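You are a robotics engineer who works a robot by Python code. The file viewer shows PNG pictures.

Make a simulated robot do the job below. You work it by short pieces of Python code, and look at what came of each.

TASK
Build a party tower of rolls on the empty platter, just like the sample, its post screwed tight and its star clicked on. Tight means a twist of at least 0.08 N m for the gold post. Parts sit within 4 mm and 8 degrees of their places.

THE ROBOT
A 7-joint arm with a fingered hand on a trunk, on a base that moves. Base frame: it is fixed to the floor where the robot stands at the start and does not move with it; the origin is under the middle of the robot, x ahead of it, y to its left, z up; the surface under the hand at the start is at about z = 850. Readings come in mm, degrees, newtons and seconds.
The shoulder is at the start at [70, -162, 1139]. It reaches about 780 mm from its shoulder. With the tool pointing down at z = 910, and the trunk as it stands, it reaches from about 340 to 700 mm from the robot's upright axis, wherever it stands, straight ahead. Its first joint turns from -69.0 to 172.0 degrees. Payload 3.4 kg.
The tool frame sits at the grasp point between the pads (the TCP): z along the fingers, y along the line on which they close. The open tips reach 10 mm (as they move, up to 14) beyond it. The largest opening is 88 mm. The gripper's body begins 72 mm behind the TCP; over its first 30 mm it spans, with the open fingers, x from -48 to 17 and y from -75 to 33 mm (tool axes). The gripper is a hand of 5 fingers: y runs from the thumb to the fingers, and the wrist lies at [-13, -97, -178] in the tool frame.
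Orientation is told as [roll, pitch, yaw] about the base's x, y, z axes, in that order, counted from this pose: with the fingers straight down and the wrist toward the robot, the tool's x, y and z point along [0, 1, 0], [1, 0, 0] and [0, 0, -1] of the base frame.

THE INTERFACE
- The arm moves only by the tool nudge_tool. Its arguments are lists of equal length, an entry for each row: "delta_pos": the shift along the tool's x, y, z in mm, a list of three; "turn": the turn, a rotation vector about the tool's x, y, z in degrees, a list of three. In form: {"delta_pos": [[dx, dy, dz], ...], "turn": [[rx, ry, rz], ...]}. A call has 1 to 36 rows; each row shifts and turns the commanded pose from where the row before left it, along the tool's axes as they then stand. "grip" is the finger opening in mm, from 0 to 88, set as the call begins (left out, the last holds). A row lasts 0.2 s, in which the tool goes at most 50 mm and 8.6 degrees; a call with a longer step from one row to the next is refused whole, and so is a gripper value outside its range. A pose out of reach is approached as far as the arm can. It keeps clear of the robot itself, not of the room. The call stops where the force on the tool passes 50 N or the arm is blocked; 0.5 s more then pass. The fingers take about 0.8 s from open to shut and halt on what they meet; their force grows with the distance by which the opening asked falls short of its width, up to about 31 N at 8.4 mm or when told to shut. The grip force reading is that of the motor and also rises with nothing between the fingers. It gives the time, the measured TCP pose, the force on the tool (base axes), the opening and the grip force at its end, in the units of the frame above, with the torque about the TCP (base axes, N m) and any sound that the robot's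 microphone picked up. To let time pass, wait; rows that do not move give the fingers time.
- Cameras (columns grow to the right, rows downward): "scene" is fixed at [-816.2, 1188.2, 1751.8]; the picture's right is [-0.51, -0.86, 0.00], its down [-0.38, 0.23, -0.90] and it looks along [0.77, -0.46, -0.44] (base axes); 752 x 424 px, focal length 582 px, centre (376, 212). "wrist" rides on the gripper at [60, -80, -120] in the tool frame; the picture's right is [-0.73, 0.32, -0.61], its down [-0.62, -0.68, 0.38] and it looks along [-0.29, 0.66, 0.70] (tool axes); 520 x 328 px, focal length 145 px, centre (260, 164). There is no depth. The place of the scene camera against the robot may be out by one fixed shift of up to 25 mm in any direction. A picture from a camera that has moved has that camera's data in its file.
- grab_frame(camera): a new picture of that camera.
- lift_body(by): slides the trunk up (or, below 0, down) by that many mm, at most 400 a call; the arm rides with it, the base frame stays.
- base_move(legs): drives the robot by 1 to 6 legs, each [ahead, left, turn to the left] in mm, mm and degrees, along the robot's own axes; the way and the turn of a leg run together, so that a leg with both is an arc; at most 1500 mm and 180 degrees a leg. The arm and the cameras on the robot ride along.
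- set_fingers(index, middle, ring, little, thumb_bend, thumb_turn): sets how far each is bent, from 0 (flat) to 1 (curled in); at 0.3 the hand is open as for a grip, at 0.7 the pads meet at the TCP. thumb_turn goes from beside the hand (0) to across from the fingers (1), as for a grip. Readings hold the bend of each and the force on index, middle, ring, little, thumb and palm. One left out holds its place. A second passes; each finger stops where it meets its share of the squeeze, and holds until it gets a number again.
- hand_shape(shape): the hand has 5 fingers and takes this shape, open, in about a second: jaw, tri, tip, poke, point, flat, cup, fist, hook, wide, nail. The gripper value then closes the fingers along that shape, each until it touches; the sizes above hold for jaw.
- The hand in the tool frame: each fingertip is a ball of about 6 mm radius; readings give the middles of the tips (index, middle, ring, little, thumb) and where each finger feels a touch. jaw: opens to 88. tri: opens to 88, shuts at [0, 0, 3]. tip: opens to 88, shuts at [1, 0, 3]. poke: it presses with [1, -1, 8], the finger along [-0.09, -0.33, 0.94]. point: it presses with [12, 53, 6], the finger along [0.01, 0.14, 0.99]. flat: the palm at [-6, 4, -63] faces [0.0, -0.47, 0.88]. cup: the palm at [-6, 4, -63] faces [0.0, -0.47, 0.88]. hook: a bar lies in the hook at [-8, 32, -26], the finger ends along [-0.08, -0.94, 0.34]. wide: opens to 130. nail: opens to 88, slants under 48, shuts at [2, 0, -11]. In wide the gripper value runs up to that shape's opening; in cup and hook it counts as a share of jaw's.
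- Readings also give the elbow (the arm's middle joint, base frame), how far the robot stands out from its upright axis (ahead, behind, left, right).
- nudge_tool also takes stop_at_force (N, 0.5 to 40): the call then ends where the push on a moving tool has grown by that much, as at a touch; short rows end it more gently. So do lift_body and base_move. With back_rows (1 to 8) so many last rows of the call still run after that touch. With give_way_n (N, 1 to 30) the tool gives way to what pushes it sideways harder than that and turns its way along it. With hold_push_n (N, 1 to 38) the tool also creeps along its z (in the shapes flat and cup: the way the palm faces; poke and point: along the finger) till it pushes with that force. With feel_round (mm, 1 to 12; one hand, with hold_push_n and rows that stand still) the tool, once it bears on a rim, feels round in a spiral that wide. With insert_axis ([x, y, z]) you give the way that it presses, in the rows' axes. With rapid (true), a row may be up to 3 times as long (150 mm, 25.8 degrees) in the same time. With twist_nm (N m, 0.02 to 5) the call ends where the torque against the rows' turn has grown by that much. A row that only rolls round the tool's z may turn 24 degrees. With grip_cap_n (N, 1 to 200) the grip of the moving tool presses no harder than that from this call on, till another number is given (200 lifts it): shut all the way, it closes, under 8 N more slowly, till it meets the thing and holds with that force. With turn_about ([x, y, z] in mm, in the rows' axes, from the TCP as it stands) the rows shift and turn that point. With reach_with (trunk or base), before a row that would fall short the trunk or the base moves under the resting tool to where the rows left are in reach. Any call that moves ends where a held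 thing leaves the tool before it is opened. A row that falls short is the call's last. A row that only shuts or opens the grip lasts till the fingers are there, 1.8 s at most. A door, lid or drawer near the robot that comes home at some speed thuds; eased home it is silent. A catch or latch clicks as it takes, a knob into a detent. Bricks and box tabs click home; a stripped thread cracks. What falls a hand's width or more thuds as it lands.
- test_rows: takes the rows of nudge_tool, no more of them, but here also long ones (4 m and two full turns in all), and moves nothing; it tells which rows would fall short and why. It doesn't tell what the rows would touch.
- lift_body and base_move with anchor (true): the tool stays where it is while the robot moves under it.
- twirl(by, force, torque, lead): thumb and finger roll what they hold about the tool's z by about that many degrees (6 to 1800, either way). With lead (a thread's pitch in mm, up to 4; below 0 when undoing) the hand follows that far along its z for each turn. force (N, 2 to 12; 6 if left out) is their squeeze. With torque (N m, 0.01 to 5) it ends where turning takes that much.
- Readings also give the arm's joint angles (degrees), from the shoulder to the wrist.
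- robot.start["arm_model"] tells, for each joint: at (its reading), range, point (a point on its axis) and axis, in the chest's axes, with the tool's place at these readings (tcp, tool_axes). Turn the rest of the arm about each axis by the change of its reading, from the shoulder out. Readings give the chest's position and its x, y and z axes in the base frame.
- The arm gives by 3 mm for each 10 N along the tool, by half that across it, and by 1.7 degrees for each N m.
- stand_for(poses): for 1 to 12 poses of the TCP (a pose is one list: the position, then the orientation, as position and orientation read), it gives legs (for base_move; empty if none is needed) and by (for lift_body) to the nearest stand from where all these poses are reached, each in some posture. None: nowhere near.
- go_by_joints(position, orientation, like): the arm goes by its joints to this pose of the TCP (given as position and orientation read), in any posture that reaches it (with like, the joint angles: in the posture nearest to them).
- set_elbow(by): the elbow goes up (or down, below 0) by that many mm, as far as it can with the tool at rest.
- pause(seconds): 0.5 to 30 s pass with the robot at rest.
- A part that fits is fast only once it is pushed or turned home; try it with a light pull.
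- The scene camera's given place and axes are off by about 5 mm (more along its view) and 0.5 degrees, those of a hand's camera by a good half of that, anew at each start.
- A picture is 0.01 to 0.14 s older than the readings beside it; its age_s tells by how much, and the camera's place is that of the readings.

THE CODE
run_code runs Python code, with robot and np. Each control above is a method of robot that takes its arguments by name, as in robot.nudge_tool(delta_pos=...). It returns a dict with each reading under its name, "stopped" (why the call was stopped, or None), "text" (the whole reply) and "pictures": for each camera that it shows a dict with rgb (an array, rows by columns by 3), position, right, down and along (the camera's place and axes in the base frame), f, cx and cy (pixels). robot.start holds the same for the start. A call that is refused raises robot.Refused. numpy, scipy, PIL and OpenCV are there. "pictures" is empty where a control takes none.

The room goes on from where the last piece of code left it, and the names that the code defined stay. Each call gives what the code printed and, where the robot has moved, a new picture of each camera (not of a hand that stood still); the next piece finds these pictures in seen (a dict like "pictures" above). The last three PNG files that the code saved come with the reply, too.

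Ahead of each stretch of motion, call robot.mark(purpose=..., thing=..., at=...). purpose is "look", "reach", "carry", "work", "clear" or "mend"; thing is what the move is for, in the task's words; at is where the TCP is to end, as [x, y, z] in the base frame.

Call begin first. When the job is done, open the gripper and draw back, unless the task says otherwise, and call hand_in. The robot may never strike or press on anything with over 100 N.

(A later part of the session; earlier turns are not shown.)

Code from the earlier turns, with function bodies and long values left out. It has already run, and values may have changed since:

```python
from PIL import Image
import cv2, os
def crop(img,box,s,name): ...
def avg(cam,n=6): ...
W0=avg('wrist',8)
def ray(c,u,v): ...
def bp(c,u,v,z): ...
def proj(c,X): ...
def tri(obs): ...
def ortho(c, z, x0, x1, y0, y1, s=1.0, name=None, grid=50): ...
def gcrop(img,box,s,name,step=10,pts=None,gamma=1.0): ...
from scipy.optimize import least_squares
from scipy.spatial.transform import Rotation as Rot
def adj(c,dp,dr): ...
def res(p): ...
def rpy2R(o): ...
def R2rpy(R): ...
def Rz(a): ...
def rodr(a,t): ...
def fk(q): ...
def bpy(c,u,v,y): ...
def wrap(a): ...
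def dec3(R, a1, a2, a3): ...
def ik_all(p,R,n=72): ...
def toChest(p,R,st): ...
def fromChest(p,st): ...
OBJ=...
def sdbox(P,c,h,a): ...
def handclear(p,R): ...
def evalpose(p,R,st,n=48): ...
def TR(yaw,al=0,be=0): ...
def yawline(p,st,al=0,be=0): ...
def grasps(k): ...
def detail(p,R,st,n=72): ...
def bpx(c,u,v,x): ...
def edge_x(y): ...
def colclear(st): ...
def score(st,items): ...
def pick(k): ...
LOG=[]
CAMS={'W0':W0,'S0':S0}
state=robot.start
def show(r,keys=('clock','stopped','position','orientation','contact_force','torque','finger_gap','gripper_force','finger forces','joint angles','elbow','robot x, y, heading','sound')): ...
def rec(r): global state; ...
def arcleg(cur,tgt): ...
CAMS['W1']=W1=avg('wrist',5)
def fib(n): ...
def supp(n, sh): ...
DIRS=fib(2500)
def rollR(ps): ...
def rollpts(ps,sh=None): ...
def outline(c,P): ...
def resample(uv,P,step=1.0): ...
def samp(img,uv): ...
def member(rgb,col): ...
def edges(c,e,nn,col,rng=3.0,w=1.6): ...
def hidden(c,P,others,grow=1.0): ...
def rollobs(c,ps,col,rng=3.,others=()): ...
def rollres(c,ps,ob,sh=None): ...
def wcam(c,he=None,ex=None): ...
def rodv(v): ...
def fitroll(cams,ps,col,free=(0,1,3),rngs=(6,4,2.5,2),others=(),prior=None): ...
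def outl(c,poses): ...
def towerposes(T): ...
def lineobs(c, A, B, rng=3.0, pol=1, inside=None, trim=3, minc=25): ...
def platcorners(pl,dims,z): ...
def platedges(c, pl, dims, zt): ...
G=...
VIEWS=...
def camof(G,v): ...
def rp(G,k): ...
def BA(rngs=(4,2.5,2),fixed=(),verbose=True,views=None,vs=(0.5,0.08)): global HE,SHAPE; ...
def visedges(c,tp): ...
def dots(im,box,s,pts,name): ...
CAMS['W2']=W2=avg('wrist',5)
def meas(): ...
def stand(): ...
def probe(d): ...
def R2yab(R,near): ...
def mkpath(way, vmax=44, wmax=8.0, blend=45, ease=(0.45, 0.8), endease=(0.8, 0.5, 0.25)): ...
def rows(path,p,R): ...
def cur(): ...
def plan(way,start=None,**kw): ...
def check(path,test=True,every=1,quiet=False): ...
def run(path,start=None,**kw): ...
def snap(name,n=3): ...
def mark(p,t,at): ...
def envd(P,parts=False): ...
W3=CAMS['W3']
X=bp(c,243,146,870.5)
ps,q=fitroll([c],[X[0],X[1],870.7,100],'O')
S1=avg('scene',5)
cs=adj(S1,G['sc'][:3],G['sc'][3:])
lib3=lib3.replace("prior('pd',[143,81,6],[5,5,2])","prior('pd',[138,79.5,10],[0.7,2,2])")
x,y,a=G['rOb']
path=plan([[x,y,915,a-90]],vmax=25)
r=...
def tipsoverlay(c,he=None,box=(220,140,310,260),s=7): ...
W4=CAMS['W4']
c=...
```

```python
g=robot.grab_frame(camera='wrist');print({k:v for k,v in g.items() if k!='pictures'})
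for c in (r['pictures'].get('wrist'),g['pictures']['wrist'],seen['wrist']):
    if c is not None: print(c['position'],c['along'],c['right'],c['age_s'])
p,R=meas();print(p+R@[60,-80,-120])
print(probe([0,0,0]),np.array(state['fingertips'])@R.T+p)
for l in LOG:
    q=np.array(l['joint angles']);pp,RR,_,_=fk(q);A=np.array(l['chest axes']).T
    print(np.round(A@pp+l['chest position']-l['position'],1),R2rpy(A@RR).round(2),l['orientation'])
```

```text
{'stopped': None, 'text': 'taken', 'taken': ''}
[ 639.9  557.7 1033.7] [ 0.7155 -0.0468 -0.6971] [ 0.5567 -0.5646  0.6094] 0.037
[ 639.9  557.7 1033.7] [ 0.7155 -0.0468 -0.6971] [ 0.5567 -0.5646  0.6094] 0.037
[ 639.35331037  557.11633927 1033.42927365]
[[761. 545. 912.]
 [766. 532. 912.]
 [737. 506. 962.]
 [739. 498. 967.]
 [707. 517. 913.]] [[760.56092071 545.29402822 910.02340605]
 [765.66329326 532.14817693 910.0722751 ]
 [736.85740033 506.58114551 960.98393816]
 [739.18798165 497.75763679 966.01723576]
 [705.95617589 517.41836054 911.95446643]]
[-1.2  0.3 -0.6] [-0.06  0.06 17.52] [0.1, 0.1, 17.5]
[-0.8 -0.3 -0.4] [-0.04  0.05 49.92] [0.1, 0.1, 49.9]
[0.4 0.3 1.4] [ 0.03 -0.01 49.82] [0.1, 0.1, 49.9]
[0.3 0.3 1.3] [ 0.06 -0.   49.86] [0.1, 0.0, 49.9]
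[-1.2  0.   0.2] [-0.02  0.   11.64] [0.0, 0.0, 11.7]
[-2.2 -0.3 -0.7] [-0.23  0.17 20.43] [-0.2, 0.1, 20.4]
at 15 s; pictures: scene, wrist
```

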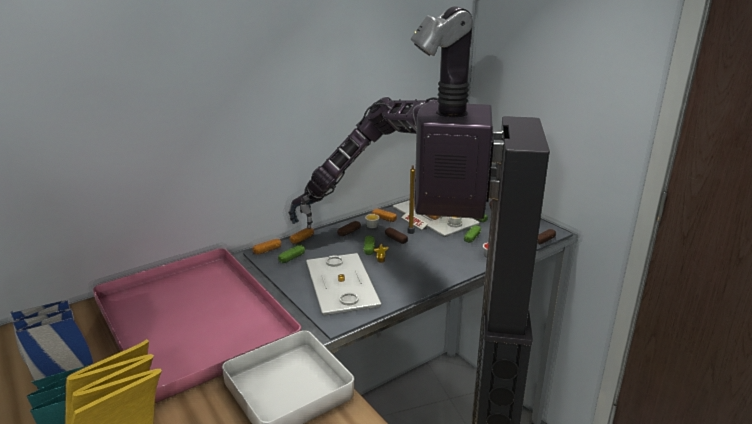

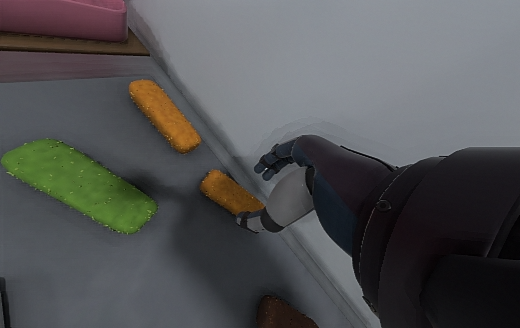

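```python
lib5=r'''
MP=np.array([60,-80,-120.])
_B=np.array([[-0.7262,0.3220,-0.6073],[-0.6232,-0.6820,0.3830],[-0.2905,0.6566,0.6961]]).T
_B[:,1]=np.cross(_B[:,2],_B[:,0]);_U,_s,_V=np.linalg.svd(_B);MB=_U@_V
def fuse(c,p,R):
    B=np.stack([c['right'],c['down'],c['along']],1);U,_,Vt=np.linalg.svd(B);Rc=U@Vt@MB.T
    Rm=R@rodv(0.5*Rot.from_matrix(R.T@Rc).as_rotvec(degrees=True));pm=(p+np.array(c['position'])-Rm@MP)/2
    c['tcp']=(pm,Rm);c['position']=pm+Rm@MP;c['right'],c['down'],c['along']=(Rm@MB).T
    return c
FUSED=[None,None]
def meas0(): return np.array(state['position'],float),rpy2R(state['orientation'])
def meas():
    return FUSED[1] if FUSED[0] is state else meas0()
def snap(name,n=3):
    c=avg('wrist',n);c['F']=c['rgb'].astype(np.float32);fuse(c,*meas0());c['tips']=state.get('fingertips');CAMS[name]=c
    FUSED[0]=state;FUSED[1]=c['tcp'];return c
def brief(r): show(r,('clock','stopped','position','orientation','contact_force','finger_gap','gripper_force','finger forces','sound'))
Z1=[[0,0,0]]
'''
open('lib5.py','w').write(lib5);exec(lib5)
fuse(W0,np.array(robot.start['position']),rpy2R(robot.start['orientation']))
for c,l in((W1,LOG[0]),(W2,LOG[1]),(W3,LOG[4]),(W4,LOG[5])): fuse(c,np.array(l['position']),rpy2R(l['orientation']))
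FUSED[:]=[state,W4['tcp']]
VIEWS['W4']=dict(c=W4,rolls=['O1','G1','Ob'],plats=())
lib3=lib3.replace("prior('he',0,[2.5]*3+[.3]*3)","prior('he',0,[1.7]*3+[.3]*3)");exec(lib3)
BA((2,2),verbose=1)
ps,q=fitroll([wcam(W4)],rp(G,'Ob'),'O');print(ps,q)
ZP=G['zt'][0]+12.5+3.5
path=plan([[ps[0],ps[1],ZP,ps[3]-90]],vmax=15);print(path.round(1))
mark('reach','orange roll',path[-1]);r=run(path);brief(r)
if not r['stopped'] and np.linalg.norm(r['contact_force'])<3:
    r=rec(robot.nudge_tool(delta_pos=Z1,turn=Z1,grip=0,grip_cap_n=8));print(r['text'])
    c=snap('W5');gcrop(c['rgb'],(170,110,340,280),6,'a.png',20,outl(wcam(c),[ps]),gamma=0.7)
    print(fitroll([wcam(c)],ps,'O'),cur())
```

```text
W0:0.09 W1:0.11 S0:0.14 W2:0.09 W3:0.06 S1:0.13 W4:0.07
he [-0.47  0.71 -2.11 -0.16  0.27 -0.11] +- [1.43 1.35 1.46 0.08 0.07 0.08]
sc [-11.56 -10.09  11.9   -0.06  -0.33   0.2 ] +- [2.96 2.68 3.05 0.05 0.08 0.11]
sh [44.71 15.37 12.51  6.06  3.06] +- [0.13 0.08 0.2  0.16 0.12]
zt [858.39] +- [1.74]
T [644.34  62.27 869.6    4.64  25.08  28.96  29.22] +- [1.52 1.49 1.8  0.22 0.07 0.19 0.18]
pl [431.53 544.95 -16.11] +- [1.47 1.27 0.14]
spl [645.27  62.5    4.59] +- [2.94 1.54 0.26]
pd [138.    79.4   10.39] +- [0.7  0.27 0.46]
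[733.60221541 529.34467948 870.89576506 110.66217374] (0.1, [0.76])
[[735.1 528.7 907.3  20.5   0.1  -0.2]
 [734.6 528.9 896.1  20.5   0.1  -0.1]
 [734.1 529.1 884.9  20.6   0.   -0.1]
 [733.8 529.3 877.9  20.6   0.   -0. ]
 [733.6 529.3 874.4  20.7   0.    0. ]]
clock: 16.1 | stopped: None | position: [734.4, 529.0, 874.8] | orientation: [0.3, -0.1, 20.3] | contact_force: [0.0, -0.7, 0.1] | finger_gap: 47.4 | gripper_force: 0.0 | finger forces: [0.0, 0.0, 0.1, 0.0, 0.0, 0.0]
clock: 18.1
position: [734.5, 528.9, 874.6]
orientation: [0.2, -0.1, 20.3]
contact_force: [-0.2, 0.7, 0.9]
mean force: [0.02, -0.12, 0.18]
torque: [-0.01, 0.0, 0.01]
finger_gap: 27.9
gripper_force: 7.8
shape: tri
bend: [0.59, 0.59, 0.98, 0.99, 0.56, 1.0]
finger forces: [3.5, 4.1, 0.0, 0.0, 7.7, 0.0]
fingertips: [[6.8, 19.6, 2.8], [-6.7, 18.6, 2.9], [-21.4, -6.4, -50.5], [-30.2, -7.0, -56.6], [-0.3, -21.0, 2.3]]
touch: [[6.9, 15.4, 3.0], [-6.5, 14.1, 2.8], -, -, [-0.1, -17.1, 2.8]]
joint angles: [68.4, 52.0, -119.3, 73.7, -152.4, 34.9, -75.0]
elbow: [574.9, 322.2, 1247.3]
joints allow a turn about the tool's z of: [80.0, -70.0]
trunk travel left (down, up): [-825.0, 115.0]
robot x, y, heading: [108.9, 372.0, 49.9]
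stands out: [565.0, 261.0, 261.0, 463.0]
chest position: [111.4, 371.6, 1336.0]
chest axes: [[0.6445, 0.7646, -0.0008], [-0.7646, 0.6445, 0.0022], [0.0022, -0.0008, 1.0]]
(array([731.27803065, 528.83461429, 870.89576506, 109.44743845]), (0.19, [0.58])) [734.41176553 529.56012297 874.60705282  20.36389029  -0.13655496   0.16942914]
at 18 s; pictures: scene, wrist, a.png
```

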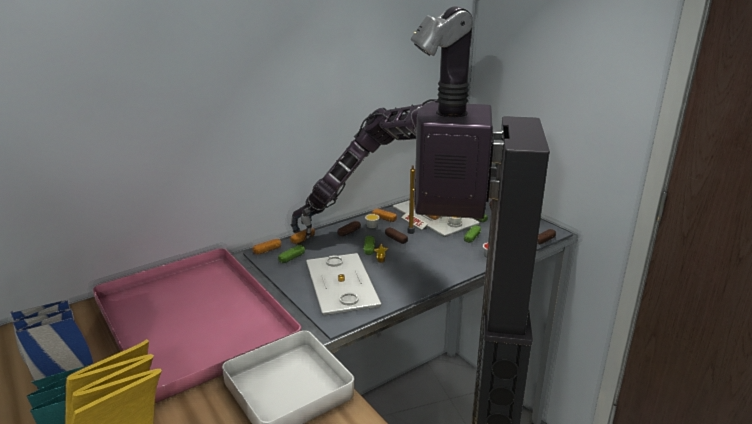

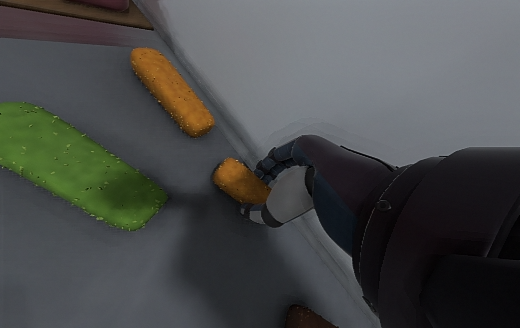

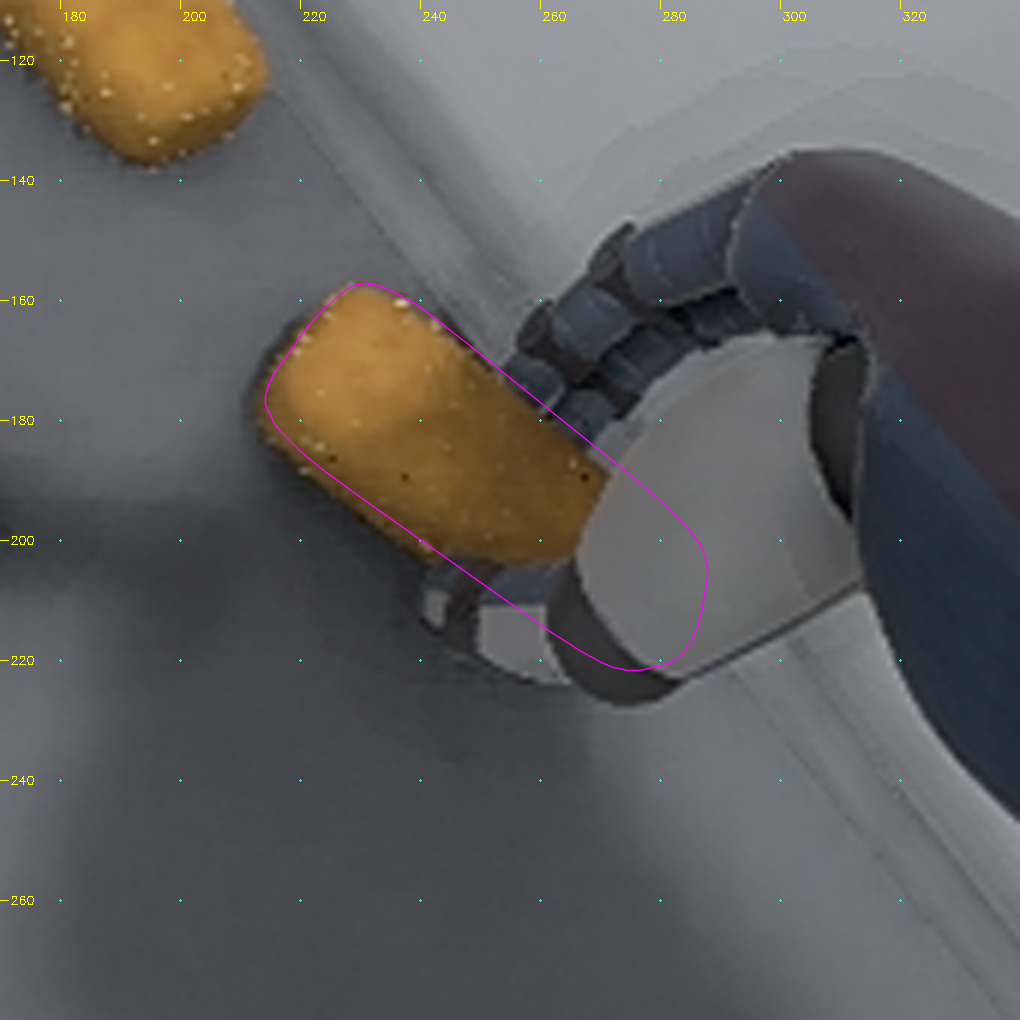

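```python
lib6=r'''
_member=member
def member(rgb,col):
    if col=='Y':
        r,g,b=rgb[...,0],rgb[...,1],rgb[...,2];s=r+g+b+12
        return 1/(1+np.exp(-np.clip(((r+g)/2-b)/s-0.10,-1,1)/0.02))
    return _member(rgb,col)
_t=np.linspace(0,2*np.pi,90,endpoint=False);CIRC=np.stack([np.cos(_t),np.sin(_t),0*_t],1)
def revpts(ctr,prof,R=np.eye(3)): return np.concatenate([CIRC*r+[0,0,z] for r,z in prof])@R.T+ctr
def fitconvex(cams,fun,v0,col,rngs=(4,2.5,2),sd=None,others=(),sel=None,ret=False):
    v=np.array(v0,float);sd=np.full(len(v),30.) if sd is None else np.array(sd,float)
    for rg in rngs:
        obs=[]
        for c in cams:
            uv,P=outline(c,fun(v))
            if uv is None: continue
            e,nn,P=resample(uv,P);E,good,off=edges(c,e,nn,col,rg)
            if len(others): good&=~hidden(c,P,others)
            if sel is not None: good&=sel(P,v)
            if good.sum()>4: obs.append((c,E[good],nn[good]))
        if not obs: return v,None
        def f(w):
            P=fun(w);return np.concatenate([(proj(c,P)@n.T).max(0)-(E*n).sum(1) for c,E,n in obs]+[(w-v0)/sd*0.5])
        s=least_squares(f,v,loss='soft_l1',f_scale=0.3,diff_step=None,x_scale=1.0);v=s.x
    return v,(round(float(np.median(np.abs(s.fun))),2),[len(o[1]) for o in obs])
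def polymask(pts):
    m=np.zeros((328,520),np.uint8);cv2.fillPoly(m,[np.array(pts,np.int32)],1);return m>0
_body=[(276,173),(290,163),(288,150),(296,133),(312,131),(345,142),(400,162),(440,144),(520,144),(520,328),(373,328),(350,256),(322,234),(311,213)]
MASKH=polymask([(237,203),(247,200),(263,200),(267,186)]+_body+[(284,226),(274,230),(262,227),(250,223),(237,214)])
MASKO=polymask([(232,214),(246,207),(262,204),(266,186)]+_body+[(284,230),(274,235),(256,236),(244,231),(232,224)])
'''
open('lib6.py','w').write(lib6);exec(lib6)
for n in('W3','W4'): CAMS[n]['mask']=MASKO
W5=CAMS['W5'];W5['mask']=MASKH
zp=G['zt'][0]+G['pd'][2]
cams=[camof(G,v) for v in('W1','W2','S0','S1')]
sock=lambda v:revpts([v[0],v[1],zp],[(v[2],0),(v[2],v[3])])
SK,q=fitconvex(cams,sock,[431.5,545,10,14],'Y');print(SK,q,zp)
ims=[]
for c in cams[:3]:
    u=proj(c,[SK[0],SK[1],zp+7]).astype(int);ims.append(gcrop(c['rgb'],(u[0]-14,u[1]-14,u[0]+14,u[1]+14),14,None,0,[outline(c,sock(SK))[0]]))
Image.fromarray(np.concatenate(ims,1)).save('a.png')
ps5,q=fitroll([wcam(W5)],ps,'O');p,R=W5['tcp'];print(ps5,q,(ps5[:3]-p)@R)
ortho(wcam(W5),858,680,850,380,700,4,'b.png',grid=20);
```

```text
[430.40820835 545.34281648   8.90418735  15.94064982] (0.23, [41, 37, 25, 25]) 868.7824366143977
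[731.11765164 528.79620944 870.89576506 108.92571282] (0.18, [0.53]) [ 0.41914337 -3.36290296  3.70453904]
at 18 s; pictures: a.png, b.png
```

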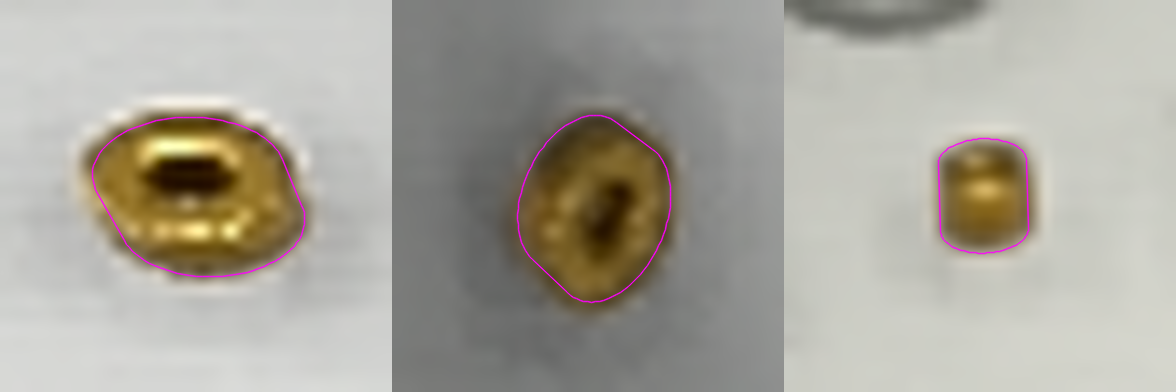

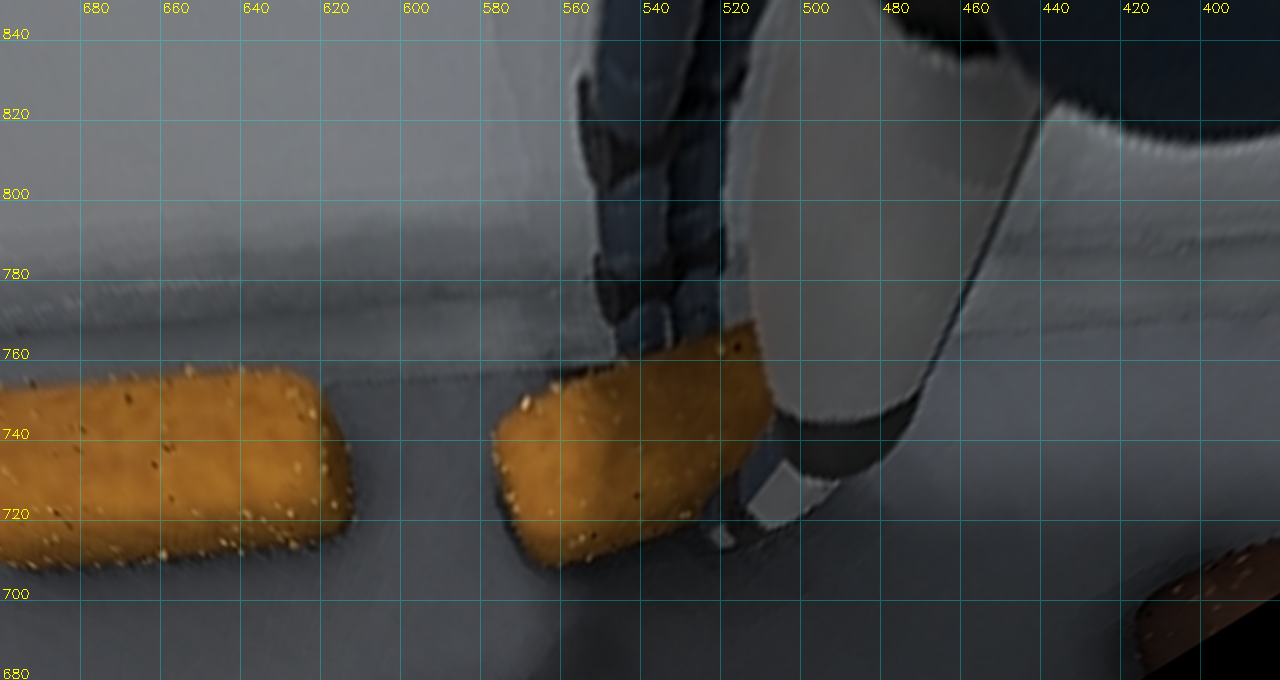

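```python
mark('reach','orange roll',meas()[0]+meas()[1]@[22,-1,-1])
r=rec(robot.nudge_tool(delta_pos=[[0,0,0],[0,0,0],[5,-0.3,-0.3],[11,-0.5,-0.5],[6,-0.2,-0.2]],turn=Z1*5,grip=44));brief(r)
c=snap('W6');c['mask']=MASKO|MASKH;ps6,q=fitroll([wcam(c)],ps5,'O');p,R=c['tcp'];print(ps6,q,(ps6[:3]-p)@R)
r=rec(robot.nudge_tool(delta_pos=Z1,turn=Z1,grip=0,grip_cap_n=9));brief(r);print(r['fingertips'],r['touch'])
c=snap('W7');c['mask']=MASKH;ps7,q=fitroll([wcam(c)],ps6,'O');p,R=c['tcp'];print(ps7,q,(ps7[:3]-p)@R,cur())
gcrop(c['rgb'],(170,110,340,280),6,'a.png',20,outl(wcam(c),[ps7]),gamma=0.7);
```

```text
clock: 20.4 | stopped: None | position: [725.6, 548.6, 875.8] | orientation: [0.2, -0.1, 20.4] | contact_force: [-0.1, 0.0, -0.4] | finger_gap: 43.7 | gripper_force: 0.0 | finger forces: [0.0, 0.0, 0.0, 0.0, 0.1, 0.1]
[730.68125381 528.07040879 870.89576506 109.3006555 ] (0.2, [0.47]) [-21.13233956  -2.24456852   5.46069952]
clock: 22.0 | stopped: None | position: [725.6, 548.4, 875.9] | orientation: [0.2, -0.1, 20.3] | contact_force: [0.1, 0.0, 0.2] | finger_gap: 25.5 | gripper_force: 8.8 | finger forces: [3.9, 4.7, 0.1, 0.0, 8.5, 0.0]
[[6.8, 18.4, 3.8], [-7.6, 18.5, 3.0], [-21.5, -6.0, -50.1], [-30.1, -6.2, -53.9], [-0.2, -21.8, 2.3]] [[7.5, 14.4, 4.2], [-6.6, 13.8, 2.2], None, None, [0.8, -16.9, 1.5]]
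[729.36262184 527.1563154  870.89576506 109.5203387 ] (0.19, [0.52]) [-21.30204722  -3.68575012   5.51336011] [725.39698692 548.38717445 876.48892811  20.37271824  -0.12791642   0.19263346]
at 22 s; pictures: scene, wrist, a.png
```

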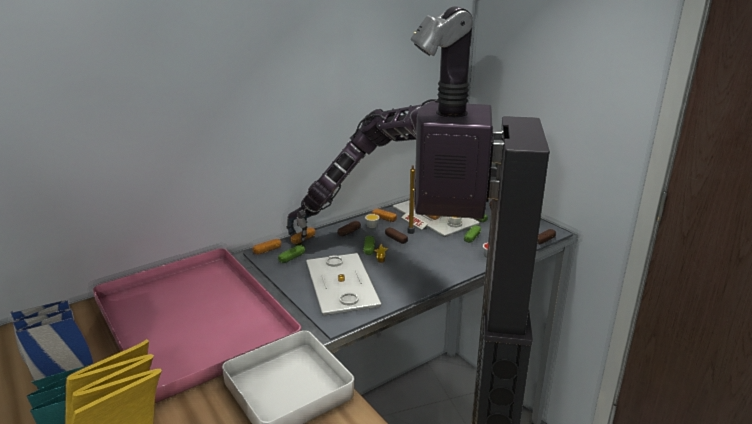

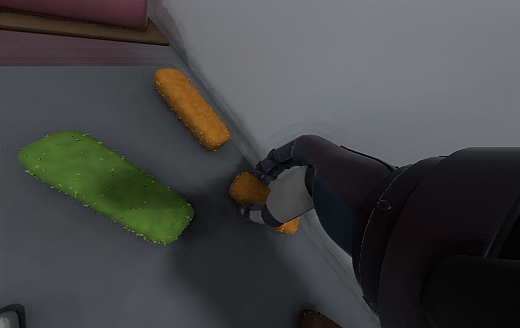

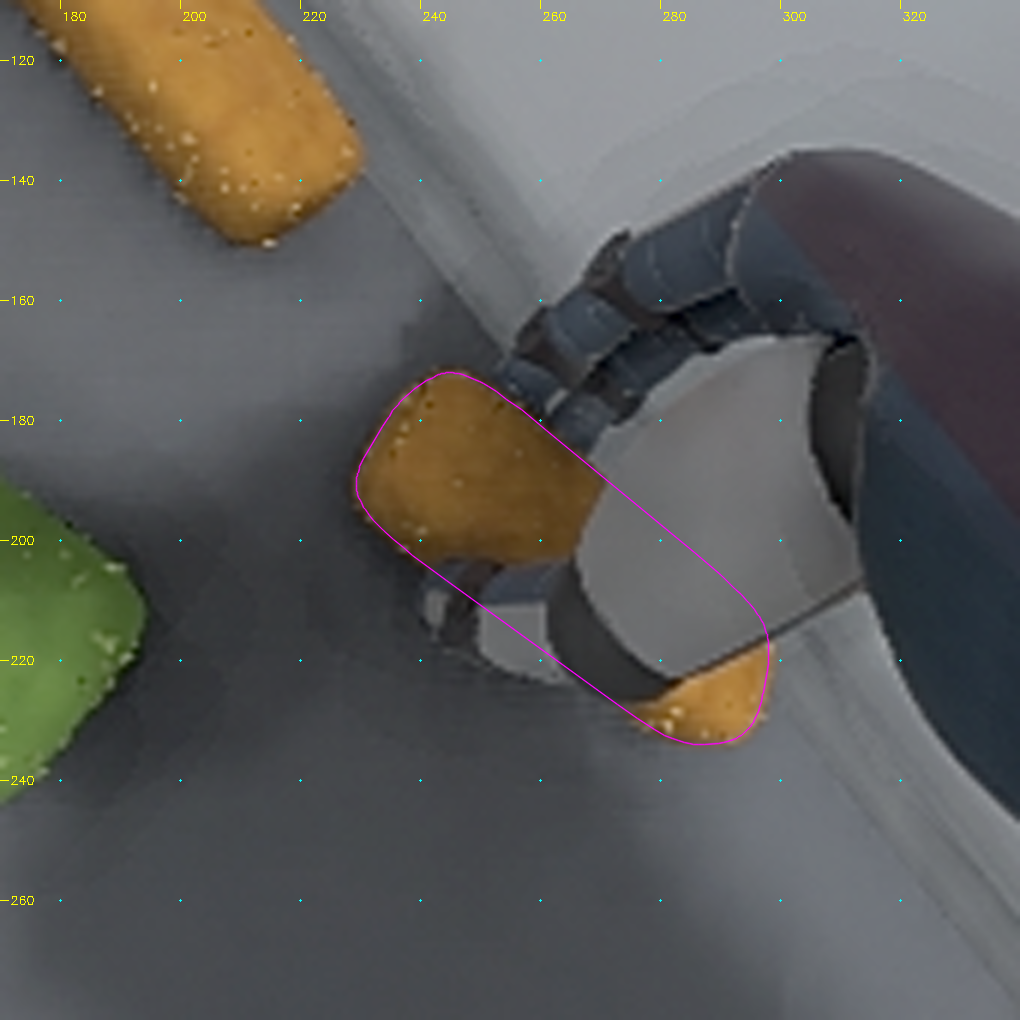

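```python
lib7=r'''
def inhand_from(c,ps):
    p,R=c['tcp'];return (ps[:3]-p)@R, R.T@rollR(ps)
def held_pose(H,p,R):
    Rw=R@H[1];e=Rot.from_matrix(Rw).as_euler('xyz',degrees=True)
    return np.r_[p+R@H[0],e[2],e[1],e[0]]
def refit_held(c,H,col):
    ps=held_pose(H,*c['tcp']);c['mask']=MASKH
    ps2,q=fitroll([wcam(c)],ps,col,free=(0,1,2,3,4),rngs=(4,2.5,2),prior=[.05,.05,4,.05,.5])
    return inhand_from(c,ps2),ps2,q
def slot(l,sg,pl=None):
    pl=G['pl'] if pl is None else pl
    a=pl[2]+(90 if l%2 else 0);n=np.array([-np.sin(np.radians(a)),np.cos(np.radians(a))])*sg*29.1
    return np.array([pl[0]+n[0],pl[1]+n[1],G['zt'][0]+G['pd'][2]+25.05*l+12.5,a])
def tcp_for(tg,H,yaw):
    # tool pose that puts the held roll level on tg; of the two ways round, the one nearest to yaw
    best=None
    for a in(tg[3],tg[3]+180):
        R=Rz(a)@H[1].T;e=R2yab(R,yaw)
        if best is None or abs(e[0]-yaw)<abs(best[3]-yaw): best=np.r_[tg[:3]-R@H[0],e]
    return best
def up(w,dz): w=np.array(w,float).copy();w[2]+=dz;return w
'''
open('lib7.py','w').write(lib7);exec(lib7)
H=inhand_from(CAMS['W7'],ps7)
tg=slot(0,1);w=tcp_for(tg,H,74);print(tg,w)
c0=cur();w1=up(c0,60);w1[0]-=12
path=plan([w1,up(w,65),up(w,28)],vmax=36,blend=35)
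if check(path):
    mark('carry','orange roll',path[-1]);r=run(path);show(r)
    c=snap('W8');H2,psh,q=refit_held(c,H,'O');print(H2[0],psh,q,cur())
    cc=wcam(c);gcrop(c['rgb'],(0,0,400,328),3,'a.png',0,outl(cc,[psh,tg])+[outline(cc,sock(SK))[0]],gamma=0.8)
```

```text
[439.60475516 572.91068693 881.28243661 -16.10786901] [420.03793978 582.05483108 886.87559966  74.74451052  -0.12791642   0.19263346]
13 rows; margins 13 15 12 8 3 0 0 0 0 0 0 0 0! | end q [-12. -20.  14. 124.  10. -81. -46.] 
 clear {'back': (18, 0, 10), 'arm': (42, 9)}
  every row is in reach
clock: 25.2 | stopped: None | position: [420.5, 579.2, 914.2] | orientation: [0.3, -0.1, 74.7] | contact_force: [1.0, 0.9, -0.9] | torque: [-0.02, 0.0, -0.02] | finger_gap: 25.5 | gripper_force: 9.2 | finger forces: [4.3, 4.2, 0.0, 0.0, 8.3, 0.0] | joint angles: [-9.3, 26.1, -22.2, 124.3, -164.4, 67.2, -171.5] | elbow: [364.3, 224.7, 1058.7] | robot x, y, heading: [108.9, 372.0, 49.9]
[-20.16810193  -4.13130532   5.49572258] [438.42797771 570.66086678 909.53218879 165.28930343  -3.15344408  -0.01681552] (0.08, [0.51]) [420.07349634 579.91473832 915.14484064  74.79846416  -0.14636821   0.30247341]
at 25 s; pictures: scene, wrist, a.png
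```

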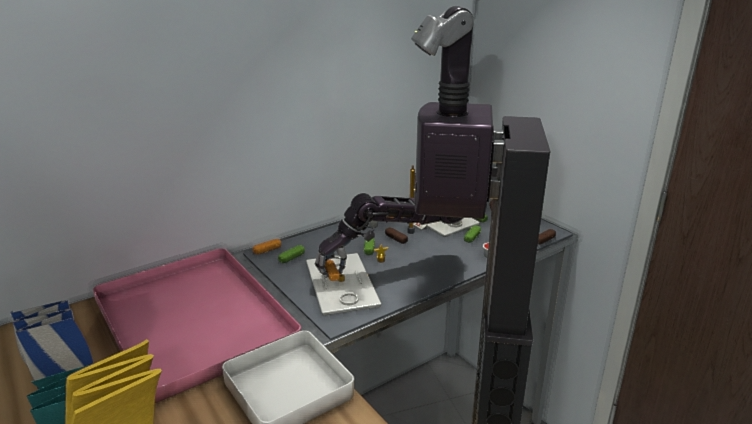

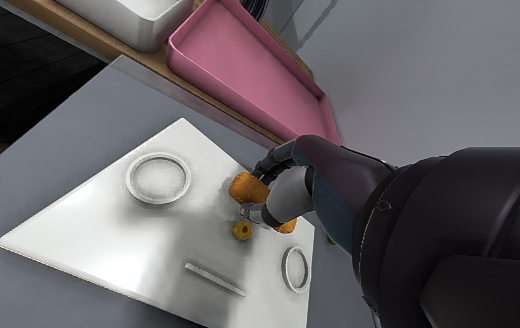

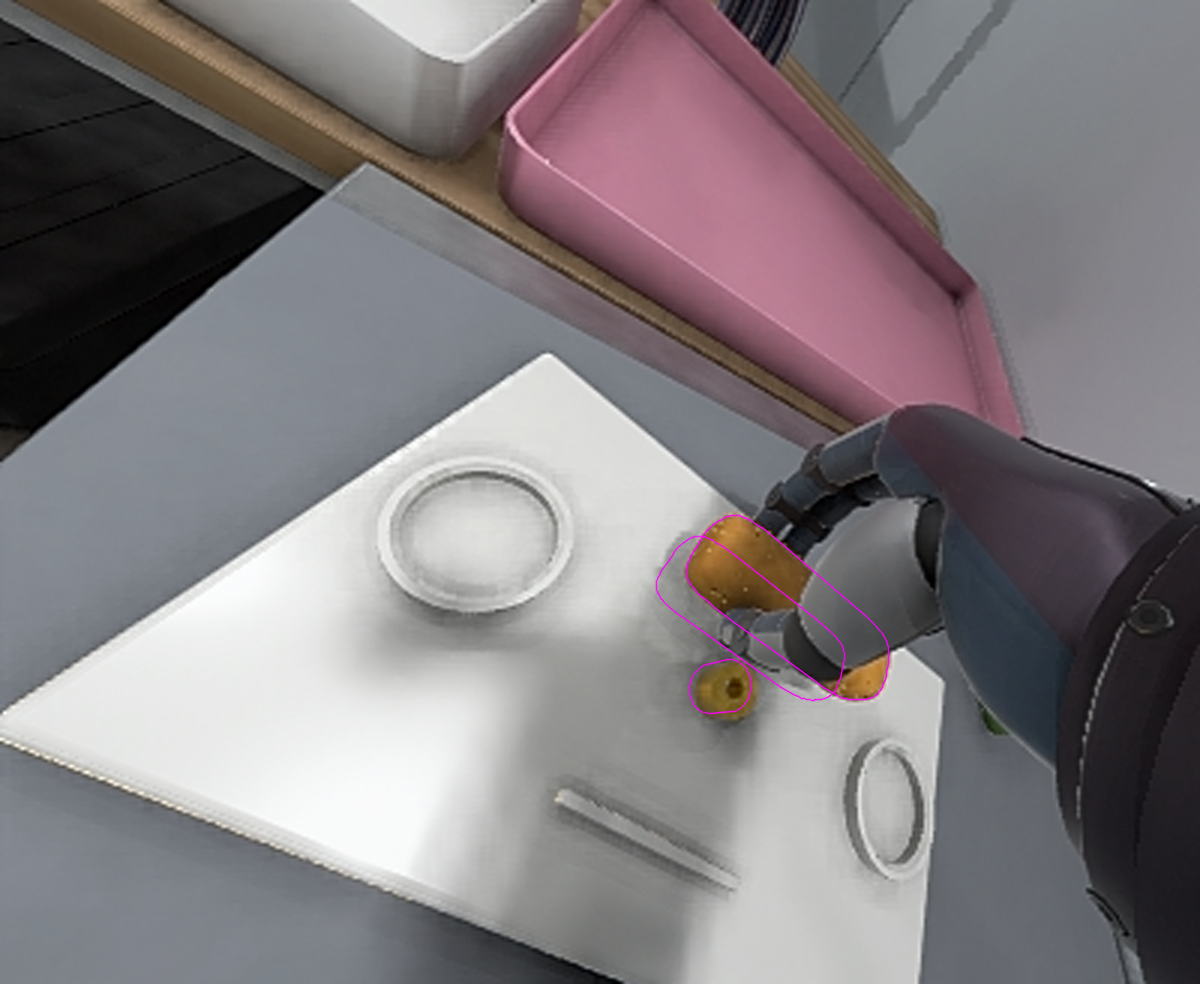

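```python
W8=CAMS['W8'];VIEWS['W8']=dict(c=W8,rolls=[],plats=('pl',))
for n in('W5','W7'): VIEWS[n]=dict(c=CAMS[n],rolls=['O1','G1'],plats=())
BA((3,2,2),verbose=2)
cc=camof(G,'W8');zp=G['zt'][0]+G['pd'][2]
def platview(cc,z,s=4,name=None,L=150,Wd=95,pl=None):
    pl=G['pl'] if pl is None else pl
    vv,uu=np.meshgrid(Wd-(np.arange(int(2*Wd*s))+.5)/s,-L+(np.arange(int(2*L*s))+.5)/s,indexing='ij')
    X=np.stack([uu,vv,0*uu],-1)@Rz(pl[2]).T+[pl[0],pl[1],z];uv=proj(cc,X).astype(np.float32)
    im=cv2.remap(cc['rgb'],uv[...,0]-.5,uv[...,1]-.5,cv2.INTER_CUBIC);ov=im.copy()
    for x in range(-140,141,10):
        if abs(x)<L: cv2.line(ov,(int((x+L)*s),0),(int((x+L)*s),9999),(0,255,255) if x%50 else (255,0,0),1)
    for y in range(-90,91,10):
        if abs(y)<Wd: cv2.line(ov,(0,int((Wd-y)*s)),(9999,int((Wd-y)*s)),(0,255,255) if y%50 else (255,0,0),1)
    im=cv2.addWeighted(im,.75,ov,.25,0)
    if name: Image.fromarray(im).save(name)
    return im
platview(cc,zp+4,name='a.png');gcrop(W8['rgb'],(215,205,265,255),18,'b.png',10)
def branches(p,R,st=None):
    st=st or stand();pc,Rc=toChest(p,R,st);r=ik_all(pc,Rc,72)
    if r is None: print(' none');return
    q,e,m,w=r
    for sg in(1,-1):
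        i=np.where(q[:,5]*sg>0)[0]
        if len(i): j=i[m[i].argmax()];E=fromChest(e[i],st);print('   br',sg,'n',len(i),'best m %d'%m[j],q[j].round(0),fromChest(e[j],st).round(0),'elbow z %d..%d'%(E[:,2].min(),E[:,2].max()))
        else: print('   br',sg,'-')
for nm,p,y in[('Pa',[420,582,887],74),('Pc',[455,540,910],164),('Pb',[455,540,910],-16),('O1',[723,655,875],5),('G1',[639,608,875],18),('G2',[564,377,875],58),('B1',[697,376,875],17),('B2',[573,269,875],-81)]:
    print(nm);branches(np.array(p,float),TR(y))
```

```text
W0:0.09 W1:0.11 S0:0.14 W2:0.10 W3:0.06 S1:0.13 W4:0.07 W8:0.08 W5:0.09 W7:0.08
he [-0.4  -0.59 -2.35 -0.07  0.32 -0.14] +- [1.18 1.03 1.26 0.07 0.07 0.07]
sc [-9.89 -9.42 10.79 -0.1  -0.37  0.21] +- [2.74 2.38 2.94 0.04 0.07 0.1 ]
sh [44.62 15.37 12.54  6.18  3.04] +- [0.11 0.05 0.17 0.14 0.09]
zt [859.62] +- [1.7]
T [645.45  63.5  871.04   4.7   25.04  28.93  29.22] +- [0.95 0.98 1.76 0.22 0.06 0.18 0.18]
pl [431.88 546.01 -16.08] +- [0.69 0.8  0.11]
spl [646.03  63.75   4.69] +- [2.42 1.01 0.26]
pd [138.57  79.12  10.45] +- [0.39 0.21 0.43]
xW0 [-0.29 -0.4  -0.31 -0.03  0.    0.03] +- [0.44 0.41 0.4  0.06 0.06 0.05]
xW1 [ 0.35  0.16  0.03  0.01 -0.03 -0.03] +- [0.39 0.36 0.35 0.05 0.06 0.05]
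xW2 [ 0.24  0.13 -0.15 -0.06  0.04 -0.04] +- [0.44 0.47 0.48 0.06 0.06 0.06]
xW3 [ 0.09  0.29  0.2  -0.02  0.01 -0.01] +- [0.34 0.31 0.32 0.06 0.07 0.06]
xW4 [ 0.15 -0.22 -0.12  0.    0.01  0.03] +- [0.31 0.3  0.29 0.07 0.07 0.06]
xW8 [-0.13 -0.29  0.02  0.06 -0.04  0.02] +- [0.43 0.46 0.43 0.07 0.07 0.07]
xW5 [ 0.02  0.4  -0.12  0.01  0.01 -0.03] +- [0.3  0.29 0.29 0.07 0.07 0.07]
xW7 [-0.46 -0.12  0.24  0.02  0.01  0.02] +- [0.31 0.29 0.28 0.07 0.07 0.07]
Pa
   br 1 -
   br -1 n 32 best m 25 [  60.   47. -120.  118.   -3.  -53.   92.] [ 562.  335. 1213.] elbow z 1033..1254
Pc
   br 1 n 18 best m 34 [  65.   53. -107.   97.  -67.   46.   89.] [ 574.  315. 1243.] elbow z 1137..1309
   br -1 n 18 best m 34 [  65.   53. -107.   97.  113.  -46.  -91.] [ 574.  315. 1243.] elbow z 1137..1309
Pb
   br 1 -
   br -1 -
O1
   br 1 n 48 best m 32 [  67.   26. -114.   45. -131.   46.  -80.] [ 533.  450. 1214.] elbow z 1112..1241
   br -1 n 57 best m 33 [  65.   27. -109.   45.   46.  -47.   98.] [ 532.  445. 1208.] elbow z 1112..1241
G1
   br 1 n 17 best m 12 [  75.   38. -129.   84. -151.   52.  -57.] [ 567.  397. 1253.] elbow z 1046..1278
   br -1 n 41 best m 26 [  68.   41. -117.   84.   26.  -55.  115.] [ 566.  376. 1234.] elbow z 1046..1278
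G2
   br 1 n 24 best m 21 [ -28.   18.   29.  109. -133.   59.  148.] [ 291.  166. 1071.] elbow z 1031..1290
   br -1 n 30 best m 34 [ 27.  82. -92. 109. -30. -25. 110.] [ 530.  151. 1277.] elbow z 1031..1290
B1
   br 1 n 22 best m 4 [ -15.   47.    1.   93. -160.   48. -133.] [ 434.  155. 1129.] elbow z 1055..1263
   br -1 n 56 best m 44 [ 37.  76. -90.  93.   9. -36. 108.] [ 543.  183. 1257.] elbow z 1036..1290
B2
   br 1 n 22 best m 14 [  68.   -8.  131.  105.  107.   24. -149.] [ 441.  550. 1205.] elbow z 1053..1281
   br -1 n 19 best m 14 [ 68.  -8. 131. 105. -73. -24.  31.] [ 441.  550. 1205.] elbow z 1053..1249
at 25 s; pictures: a.png, b.png
```

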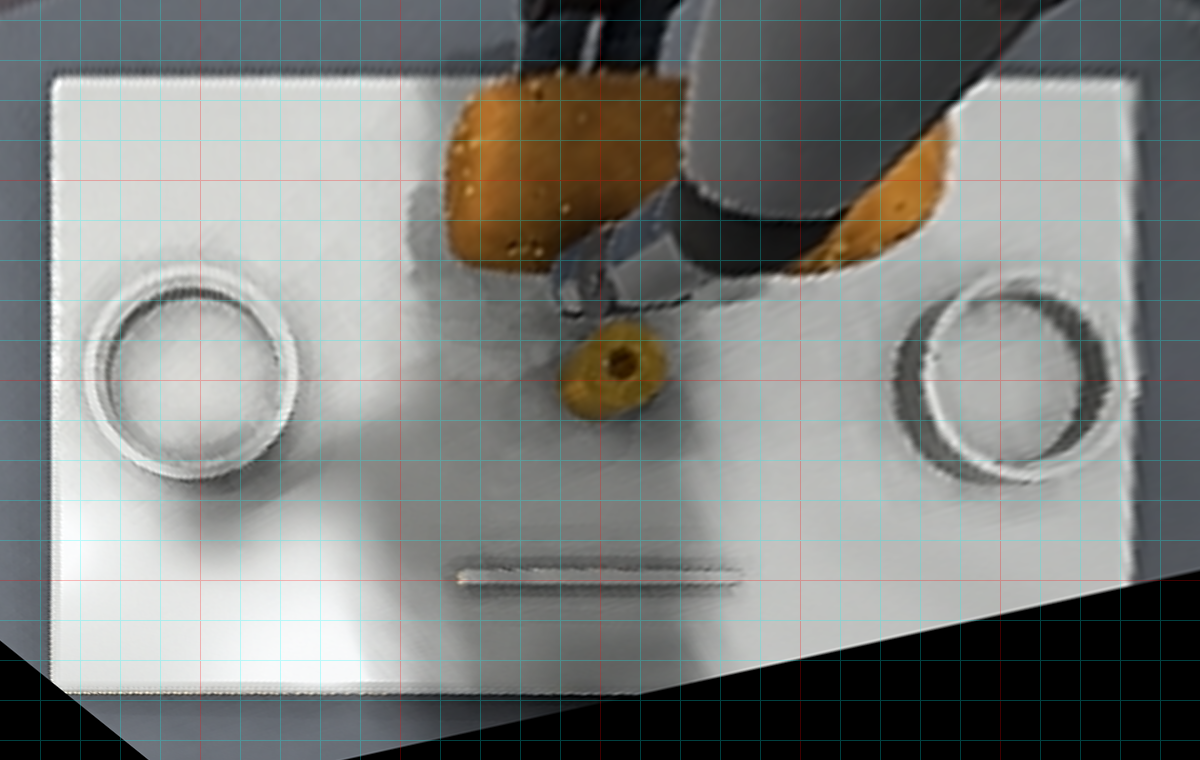

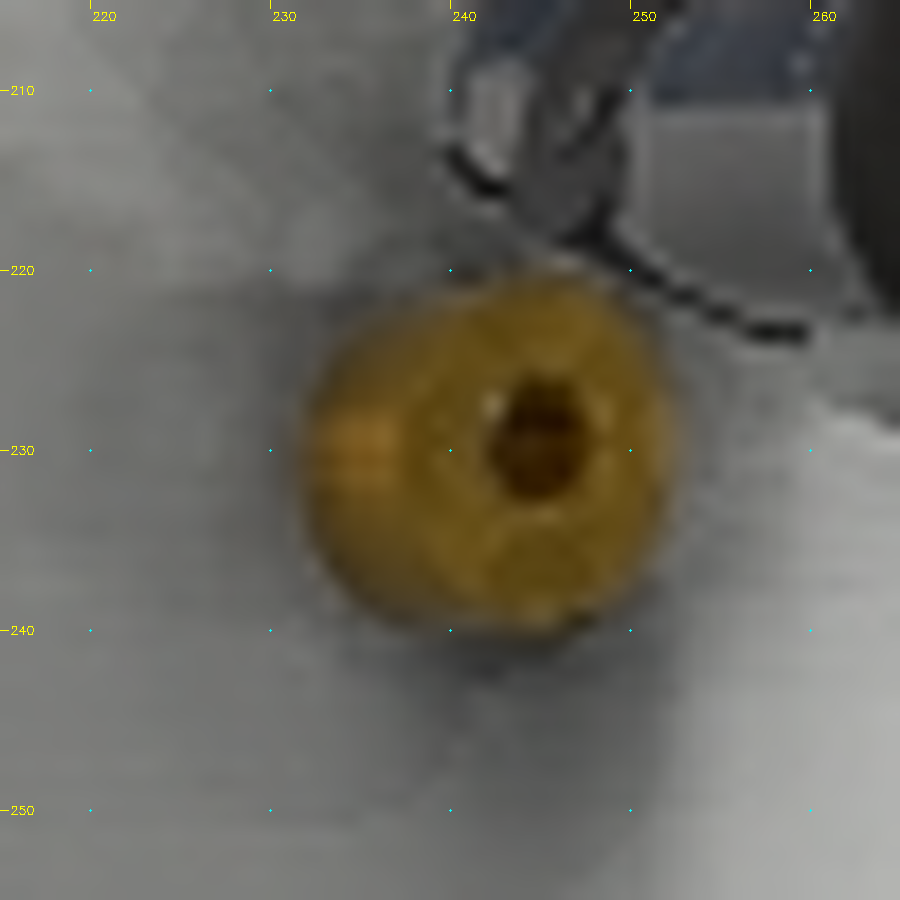

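```python
c=W8;cc=wcam(c);zp=G['zt'][0]+G['pd'][2]
SK8,q=fitconvex([cc],sock,[431.9,546,10,16],'Y',sd=[5,5,.5,.5]);print(SK8,q)
H=inhand_from(CAMS['W7'],fitroll([wcam(CAMS['W7'])],np.r_[ps7[:2],G['zt'][0]+12.5,ps7[3]],'O')[0]);print(H[0])
H2,psh,q=refit_held(c,H,'O');print(H2[0],psh,q)
Hl=inhand_from(c,psh[:4])
tg=slot(0,1);w=tcp_for(tg,Hl,74);print(tg,w,cur())
path=plan([w],vmax=10);check(path)
```

```text
[433.21735889 545.78044295   9.40469823  14.47183178] (0.09, [56])
[-20.30010078  -2.81736826   4.29780413]
[-19.14971592  -3.30747819   4.30009363] [437.66655926 571.71829212 910.73527789 165.61763434  -3.45403787  -0.01734681] (0.07, [0.51])
[439.93897166 573.96968726 882.56184195 -16.08270293] [422.59686121 582.68454805 886.9714047   73.09812688  -0.14636821   0.30247341] [420.07349634 579.91473832 915.14484064  74.79846416  -0.14636821   0.30247341]
6 rows; margins 0! 2 5 7 7 7 | end q [-14. -15.  11. 118.  12. -73. -41.] 
 clear {}
  would fall short: row 1, 3, 4 (row 1: joint 5, 7 at its end (1 is at the shoulder); short by 3.0 mm and 0.0 degrees; another posture of the arm reaches the last pose; with reach_with the robot looks for a place from which the rows are in reach)
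at 25 s; pictures: scene, wrist
```

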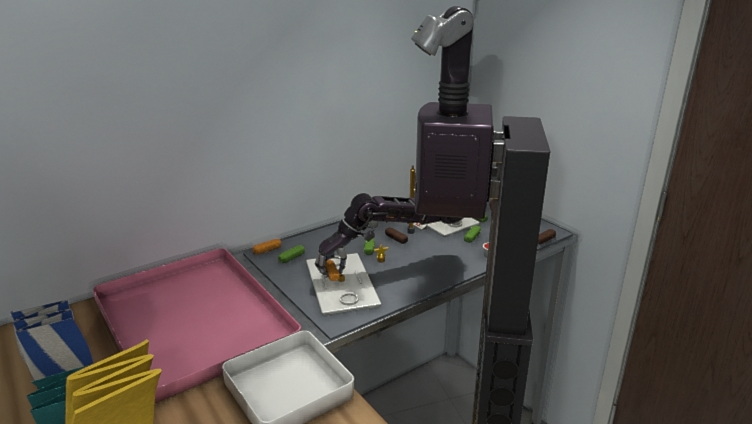

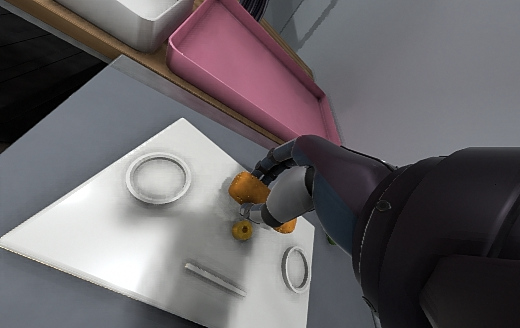

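```python
def cmdpose():
    p,R=meas();T=np.array(state['fingertips']);ds=[];out=[]
    for d in([0,0,0],[.33,.33,.33],[-.33,-.33,-.33]):
        X=probe(d)
        if isinstance(X,str): return X
        out.append((X-(T+d)@R.T).mean(0))
    return np.mean(out,0)
pc=cmdpose();print(pc,meas()[0])
p,R=meas()
for dy in(0,-1,-2):
  for seq in([np.r_[w[:2],915,w[3]+dy,w[4:]]],[np.r_[w[:2],915,w[3]+dy,w[4:]],np.r_[w[:2],901,w[3]+dy,w[4:]],np.r_[w[:3],w[3]+dy,w[4:]]]):
    dp,tr=rows(np.array(seq),pc,R);print(dy,len(seq),robot.test_rows(delta_pos=dp,turn=tr)['text'].split('\n')[0])
```

```text
[419.28129772 582.77366033 914.92766512] [420.07349634 579.91473832 915.14484064]
0 1 every row is in reach
0 3 would fall short: row 2 (row 2: joint 5, 7 at its end (1 is at the shoulder); short by 6.0 mm and 0.0 degrees; another posture of the arm reaches the last pose; with reach_with the robot looks for a place from which the rows are in reach)
-1 1 every row is in reach
-1 3 would fall short: row 2 (row 2: joint 5, 7 at its end (1 is at the shoulder); short by 6.0 mm and 0.0 degrees; another posture of the arm reaches the last pose; with reach_with the robot looks for a place from which the rows are in reach)
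-2 1 would fall short: row 1 (row 1: joint 5, 7 at its end (1 is at the shoulder); short by 3.0 mm and 4.0 degrees; another posture of the arm reaches the last pose; with reach_with the robot looks for a place from which the rows are in reach)
-2 3 would fall short: row 1, 2 (row 1: joint 5, 7 at its end (1 is at the shoulder); short by 3.0 mm and 4.0 degrees; another posture of the arm reaches the last pose; with reach_with the robot looks for a place from which the rows are in reach)
at 25 s; pictures: scene, wrist
```

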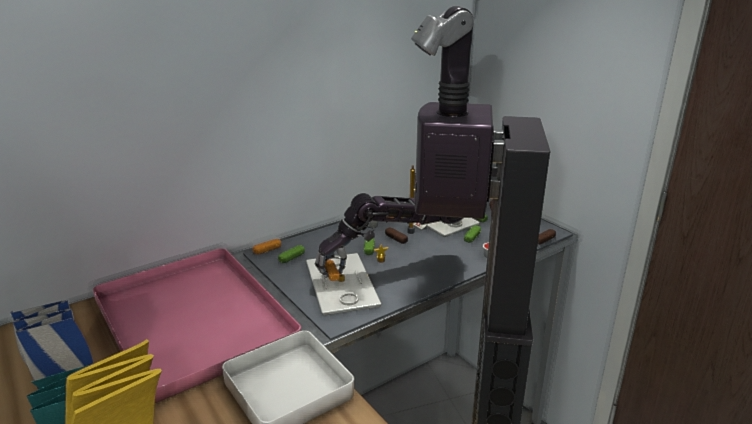

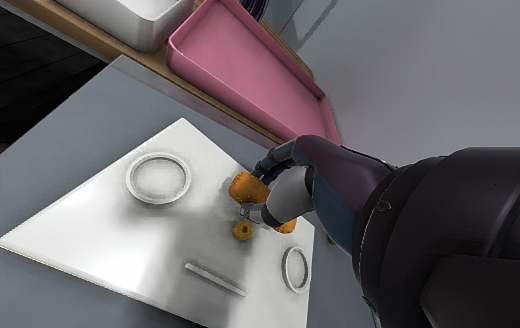

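```python
mark('carry','orange roll',w)
r=run(np.array([np.r_[w[:2],915,w[3:]]]),start=(pc,R));show(r)
c=snap('W9');H2,psh,q=refit_held(c,H2,'O');print(H2[0],psh,q,cur(),cmdpose())
lib8=r'''
def fitplat(cc,pl=None,extra=(),usesock=True,rngs=(3,2)):
    # platter pose (x,y,yaw) as this one view shows it; extra: [(pose in platter frame, colour)] of rolls already set
    pl=np.array(G['pl'] if pl is None else pl,float);zt=G['zt'][0];zp=zt+G['pd'][2]
    def w2(v,e): return np.r_[Rz(v[2])@[e[0],e[1],0]+[v[0],v[1],e[2]],e[3]+v[2]]
    for rg in rngs:
        L=[(i,lineobs(cc,A,B,rg,inside=ctr)) for i,A,B,ctr in platedges(cc,pl,G['pd'],zt)];L=[l for l in L if l[1]]
        def f(v):
            C=platcorners(v,G['pd'],zp)
            return np.concatenate([(proj(cc,C[i]+(C[(i+1)%4]-C[i])*o['t'][:,None])-o['E'])@o['n'] for i,o in L]+[(v-G['pl'])*[.3,.3,3]])
        s=least_squares(f,pl,loss='soft_l1',f_scale=.3);pl=s.x
    return pl,(round(float(np.median(np.abs(s.fun))),2),[(i,len(o['E'])) for i,o in L])
'''
exec(lib8)
for n in('W8','W9'):
    cc=wcam(CAMS[n]);print(fitplat(cc),fitconvex([cc],sock,[431.9,546,10,15],'Y',sd=[5,5,.5,.5]))
print(slot(0,1))
```

```text
clock: 26.3 | stopped: None | position: [420.6, 580.5, 915.5] | orientation: [0.2, -0.2, 74.7] | contact_force: [0.6, -0.8, -1.1] | torque: [0.03, 0.01, 0.01] | finger_gap: 25.5 | gripper_force: 9.5 | finger forces: [4.2, 4.3, 0.0, 0.0, 8.3, 0.0] | joint angles: [-9.0, 26.3, -22.2, 124.1, -164.2, 67.1, -171.5] | elbow: [365.0, 226.3, 1056.3] | robot x, y, heading: [108.9, 372.0, 49.9]
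[-19.13260589  -3.3561054    4.28412165] [437.98123842 572.09207672 911.0839139  165.62232695  -3.45759799  -0.06640348] (0.07, [0.51]) [420.40827959 580.33088321 915.44131396  74.79463924  -0.19699687   0.18503194] [420.26077519 581.98096592 915.4383028 ]
(array([432.30141573, 545.46415678, -16.18553278]), (0.13, [(0, 46), (1, 37), (2, 55), (3, 26)])) (array([433.25772318, 545.79389397,   9.4330177 ,  14.36899228]), (0.09, [56]))
(array([431.28232122, 545.29951913, -16.2310021 ]), (0.16, [(0, 45), (1, 36), (2, 55), (3, 26)])) (array([432.0893801 , 545.50731492,   9.48429824,  14.65734296]), (0.11, [61]))
[439.93897166 573.96968726 882.56184195 -16.08270293]
at 26 s; pictures: scene, wrist
```

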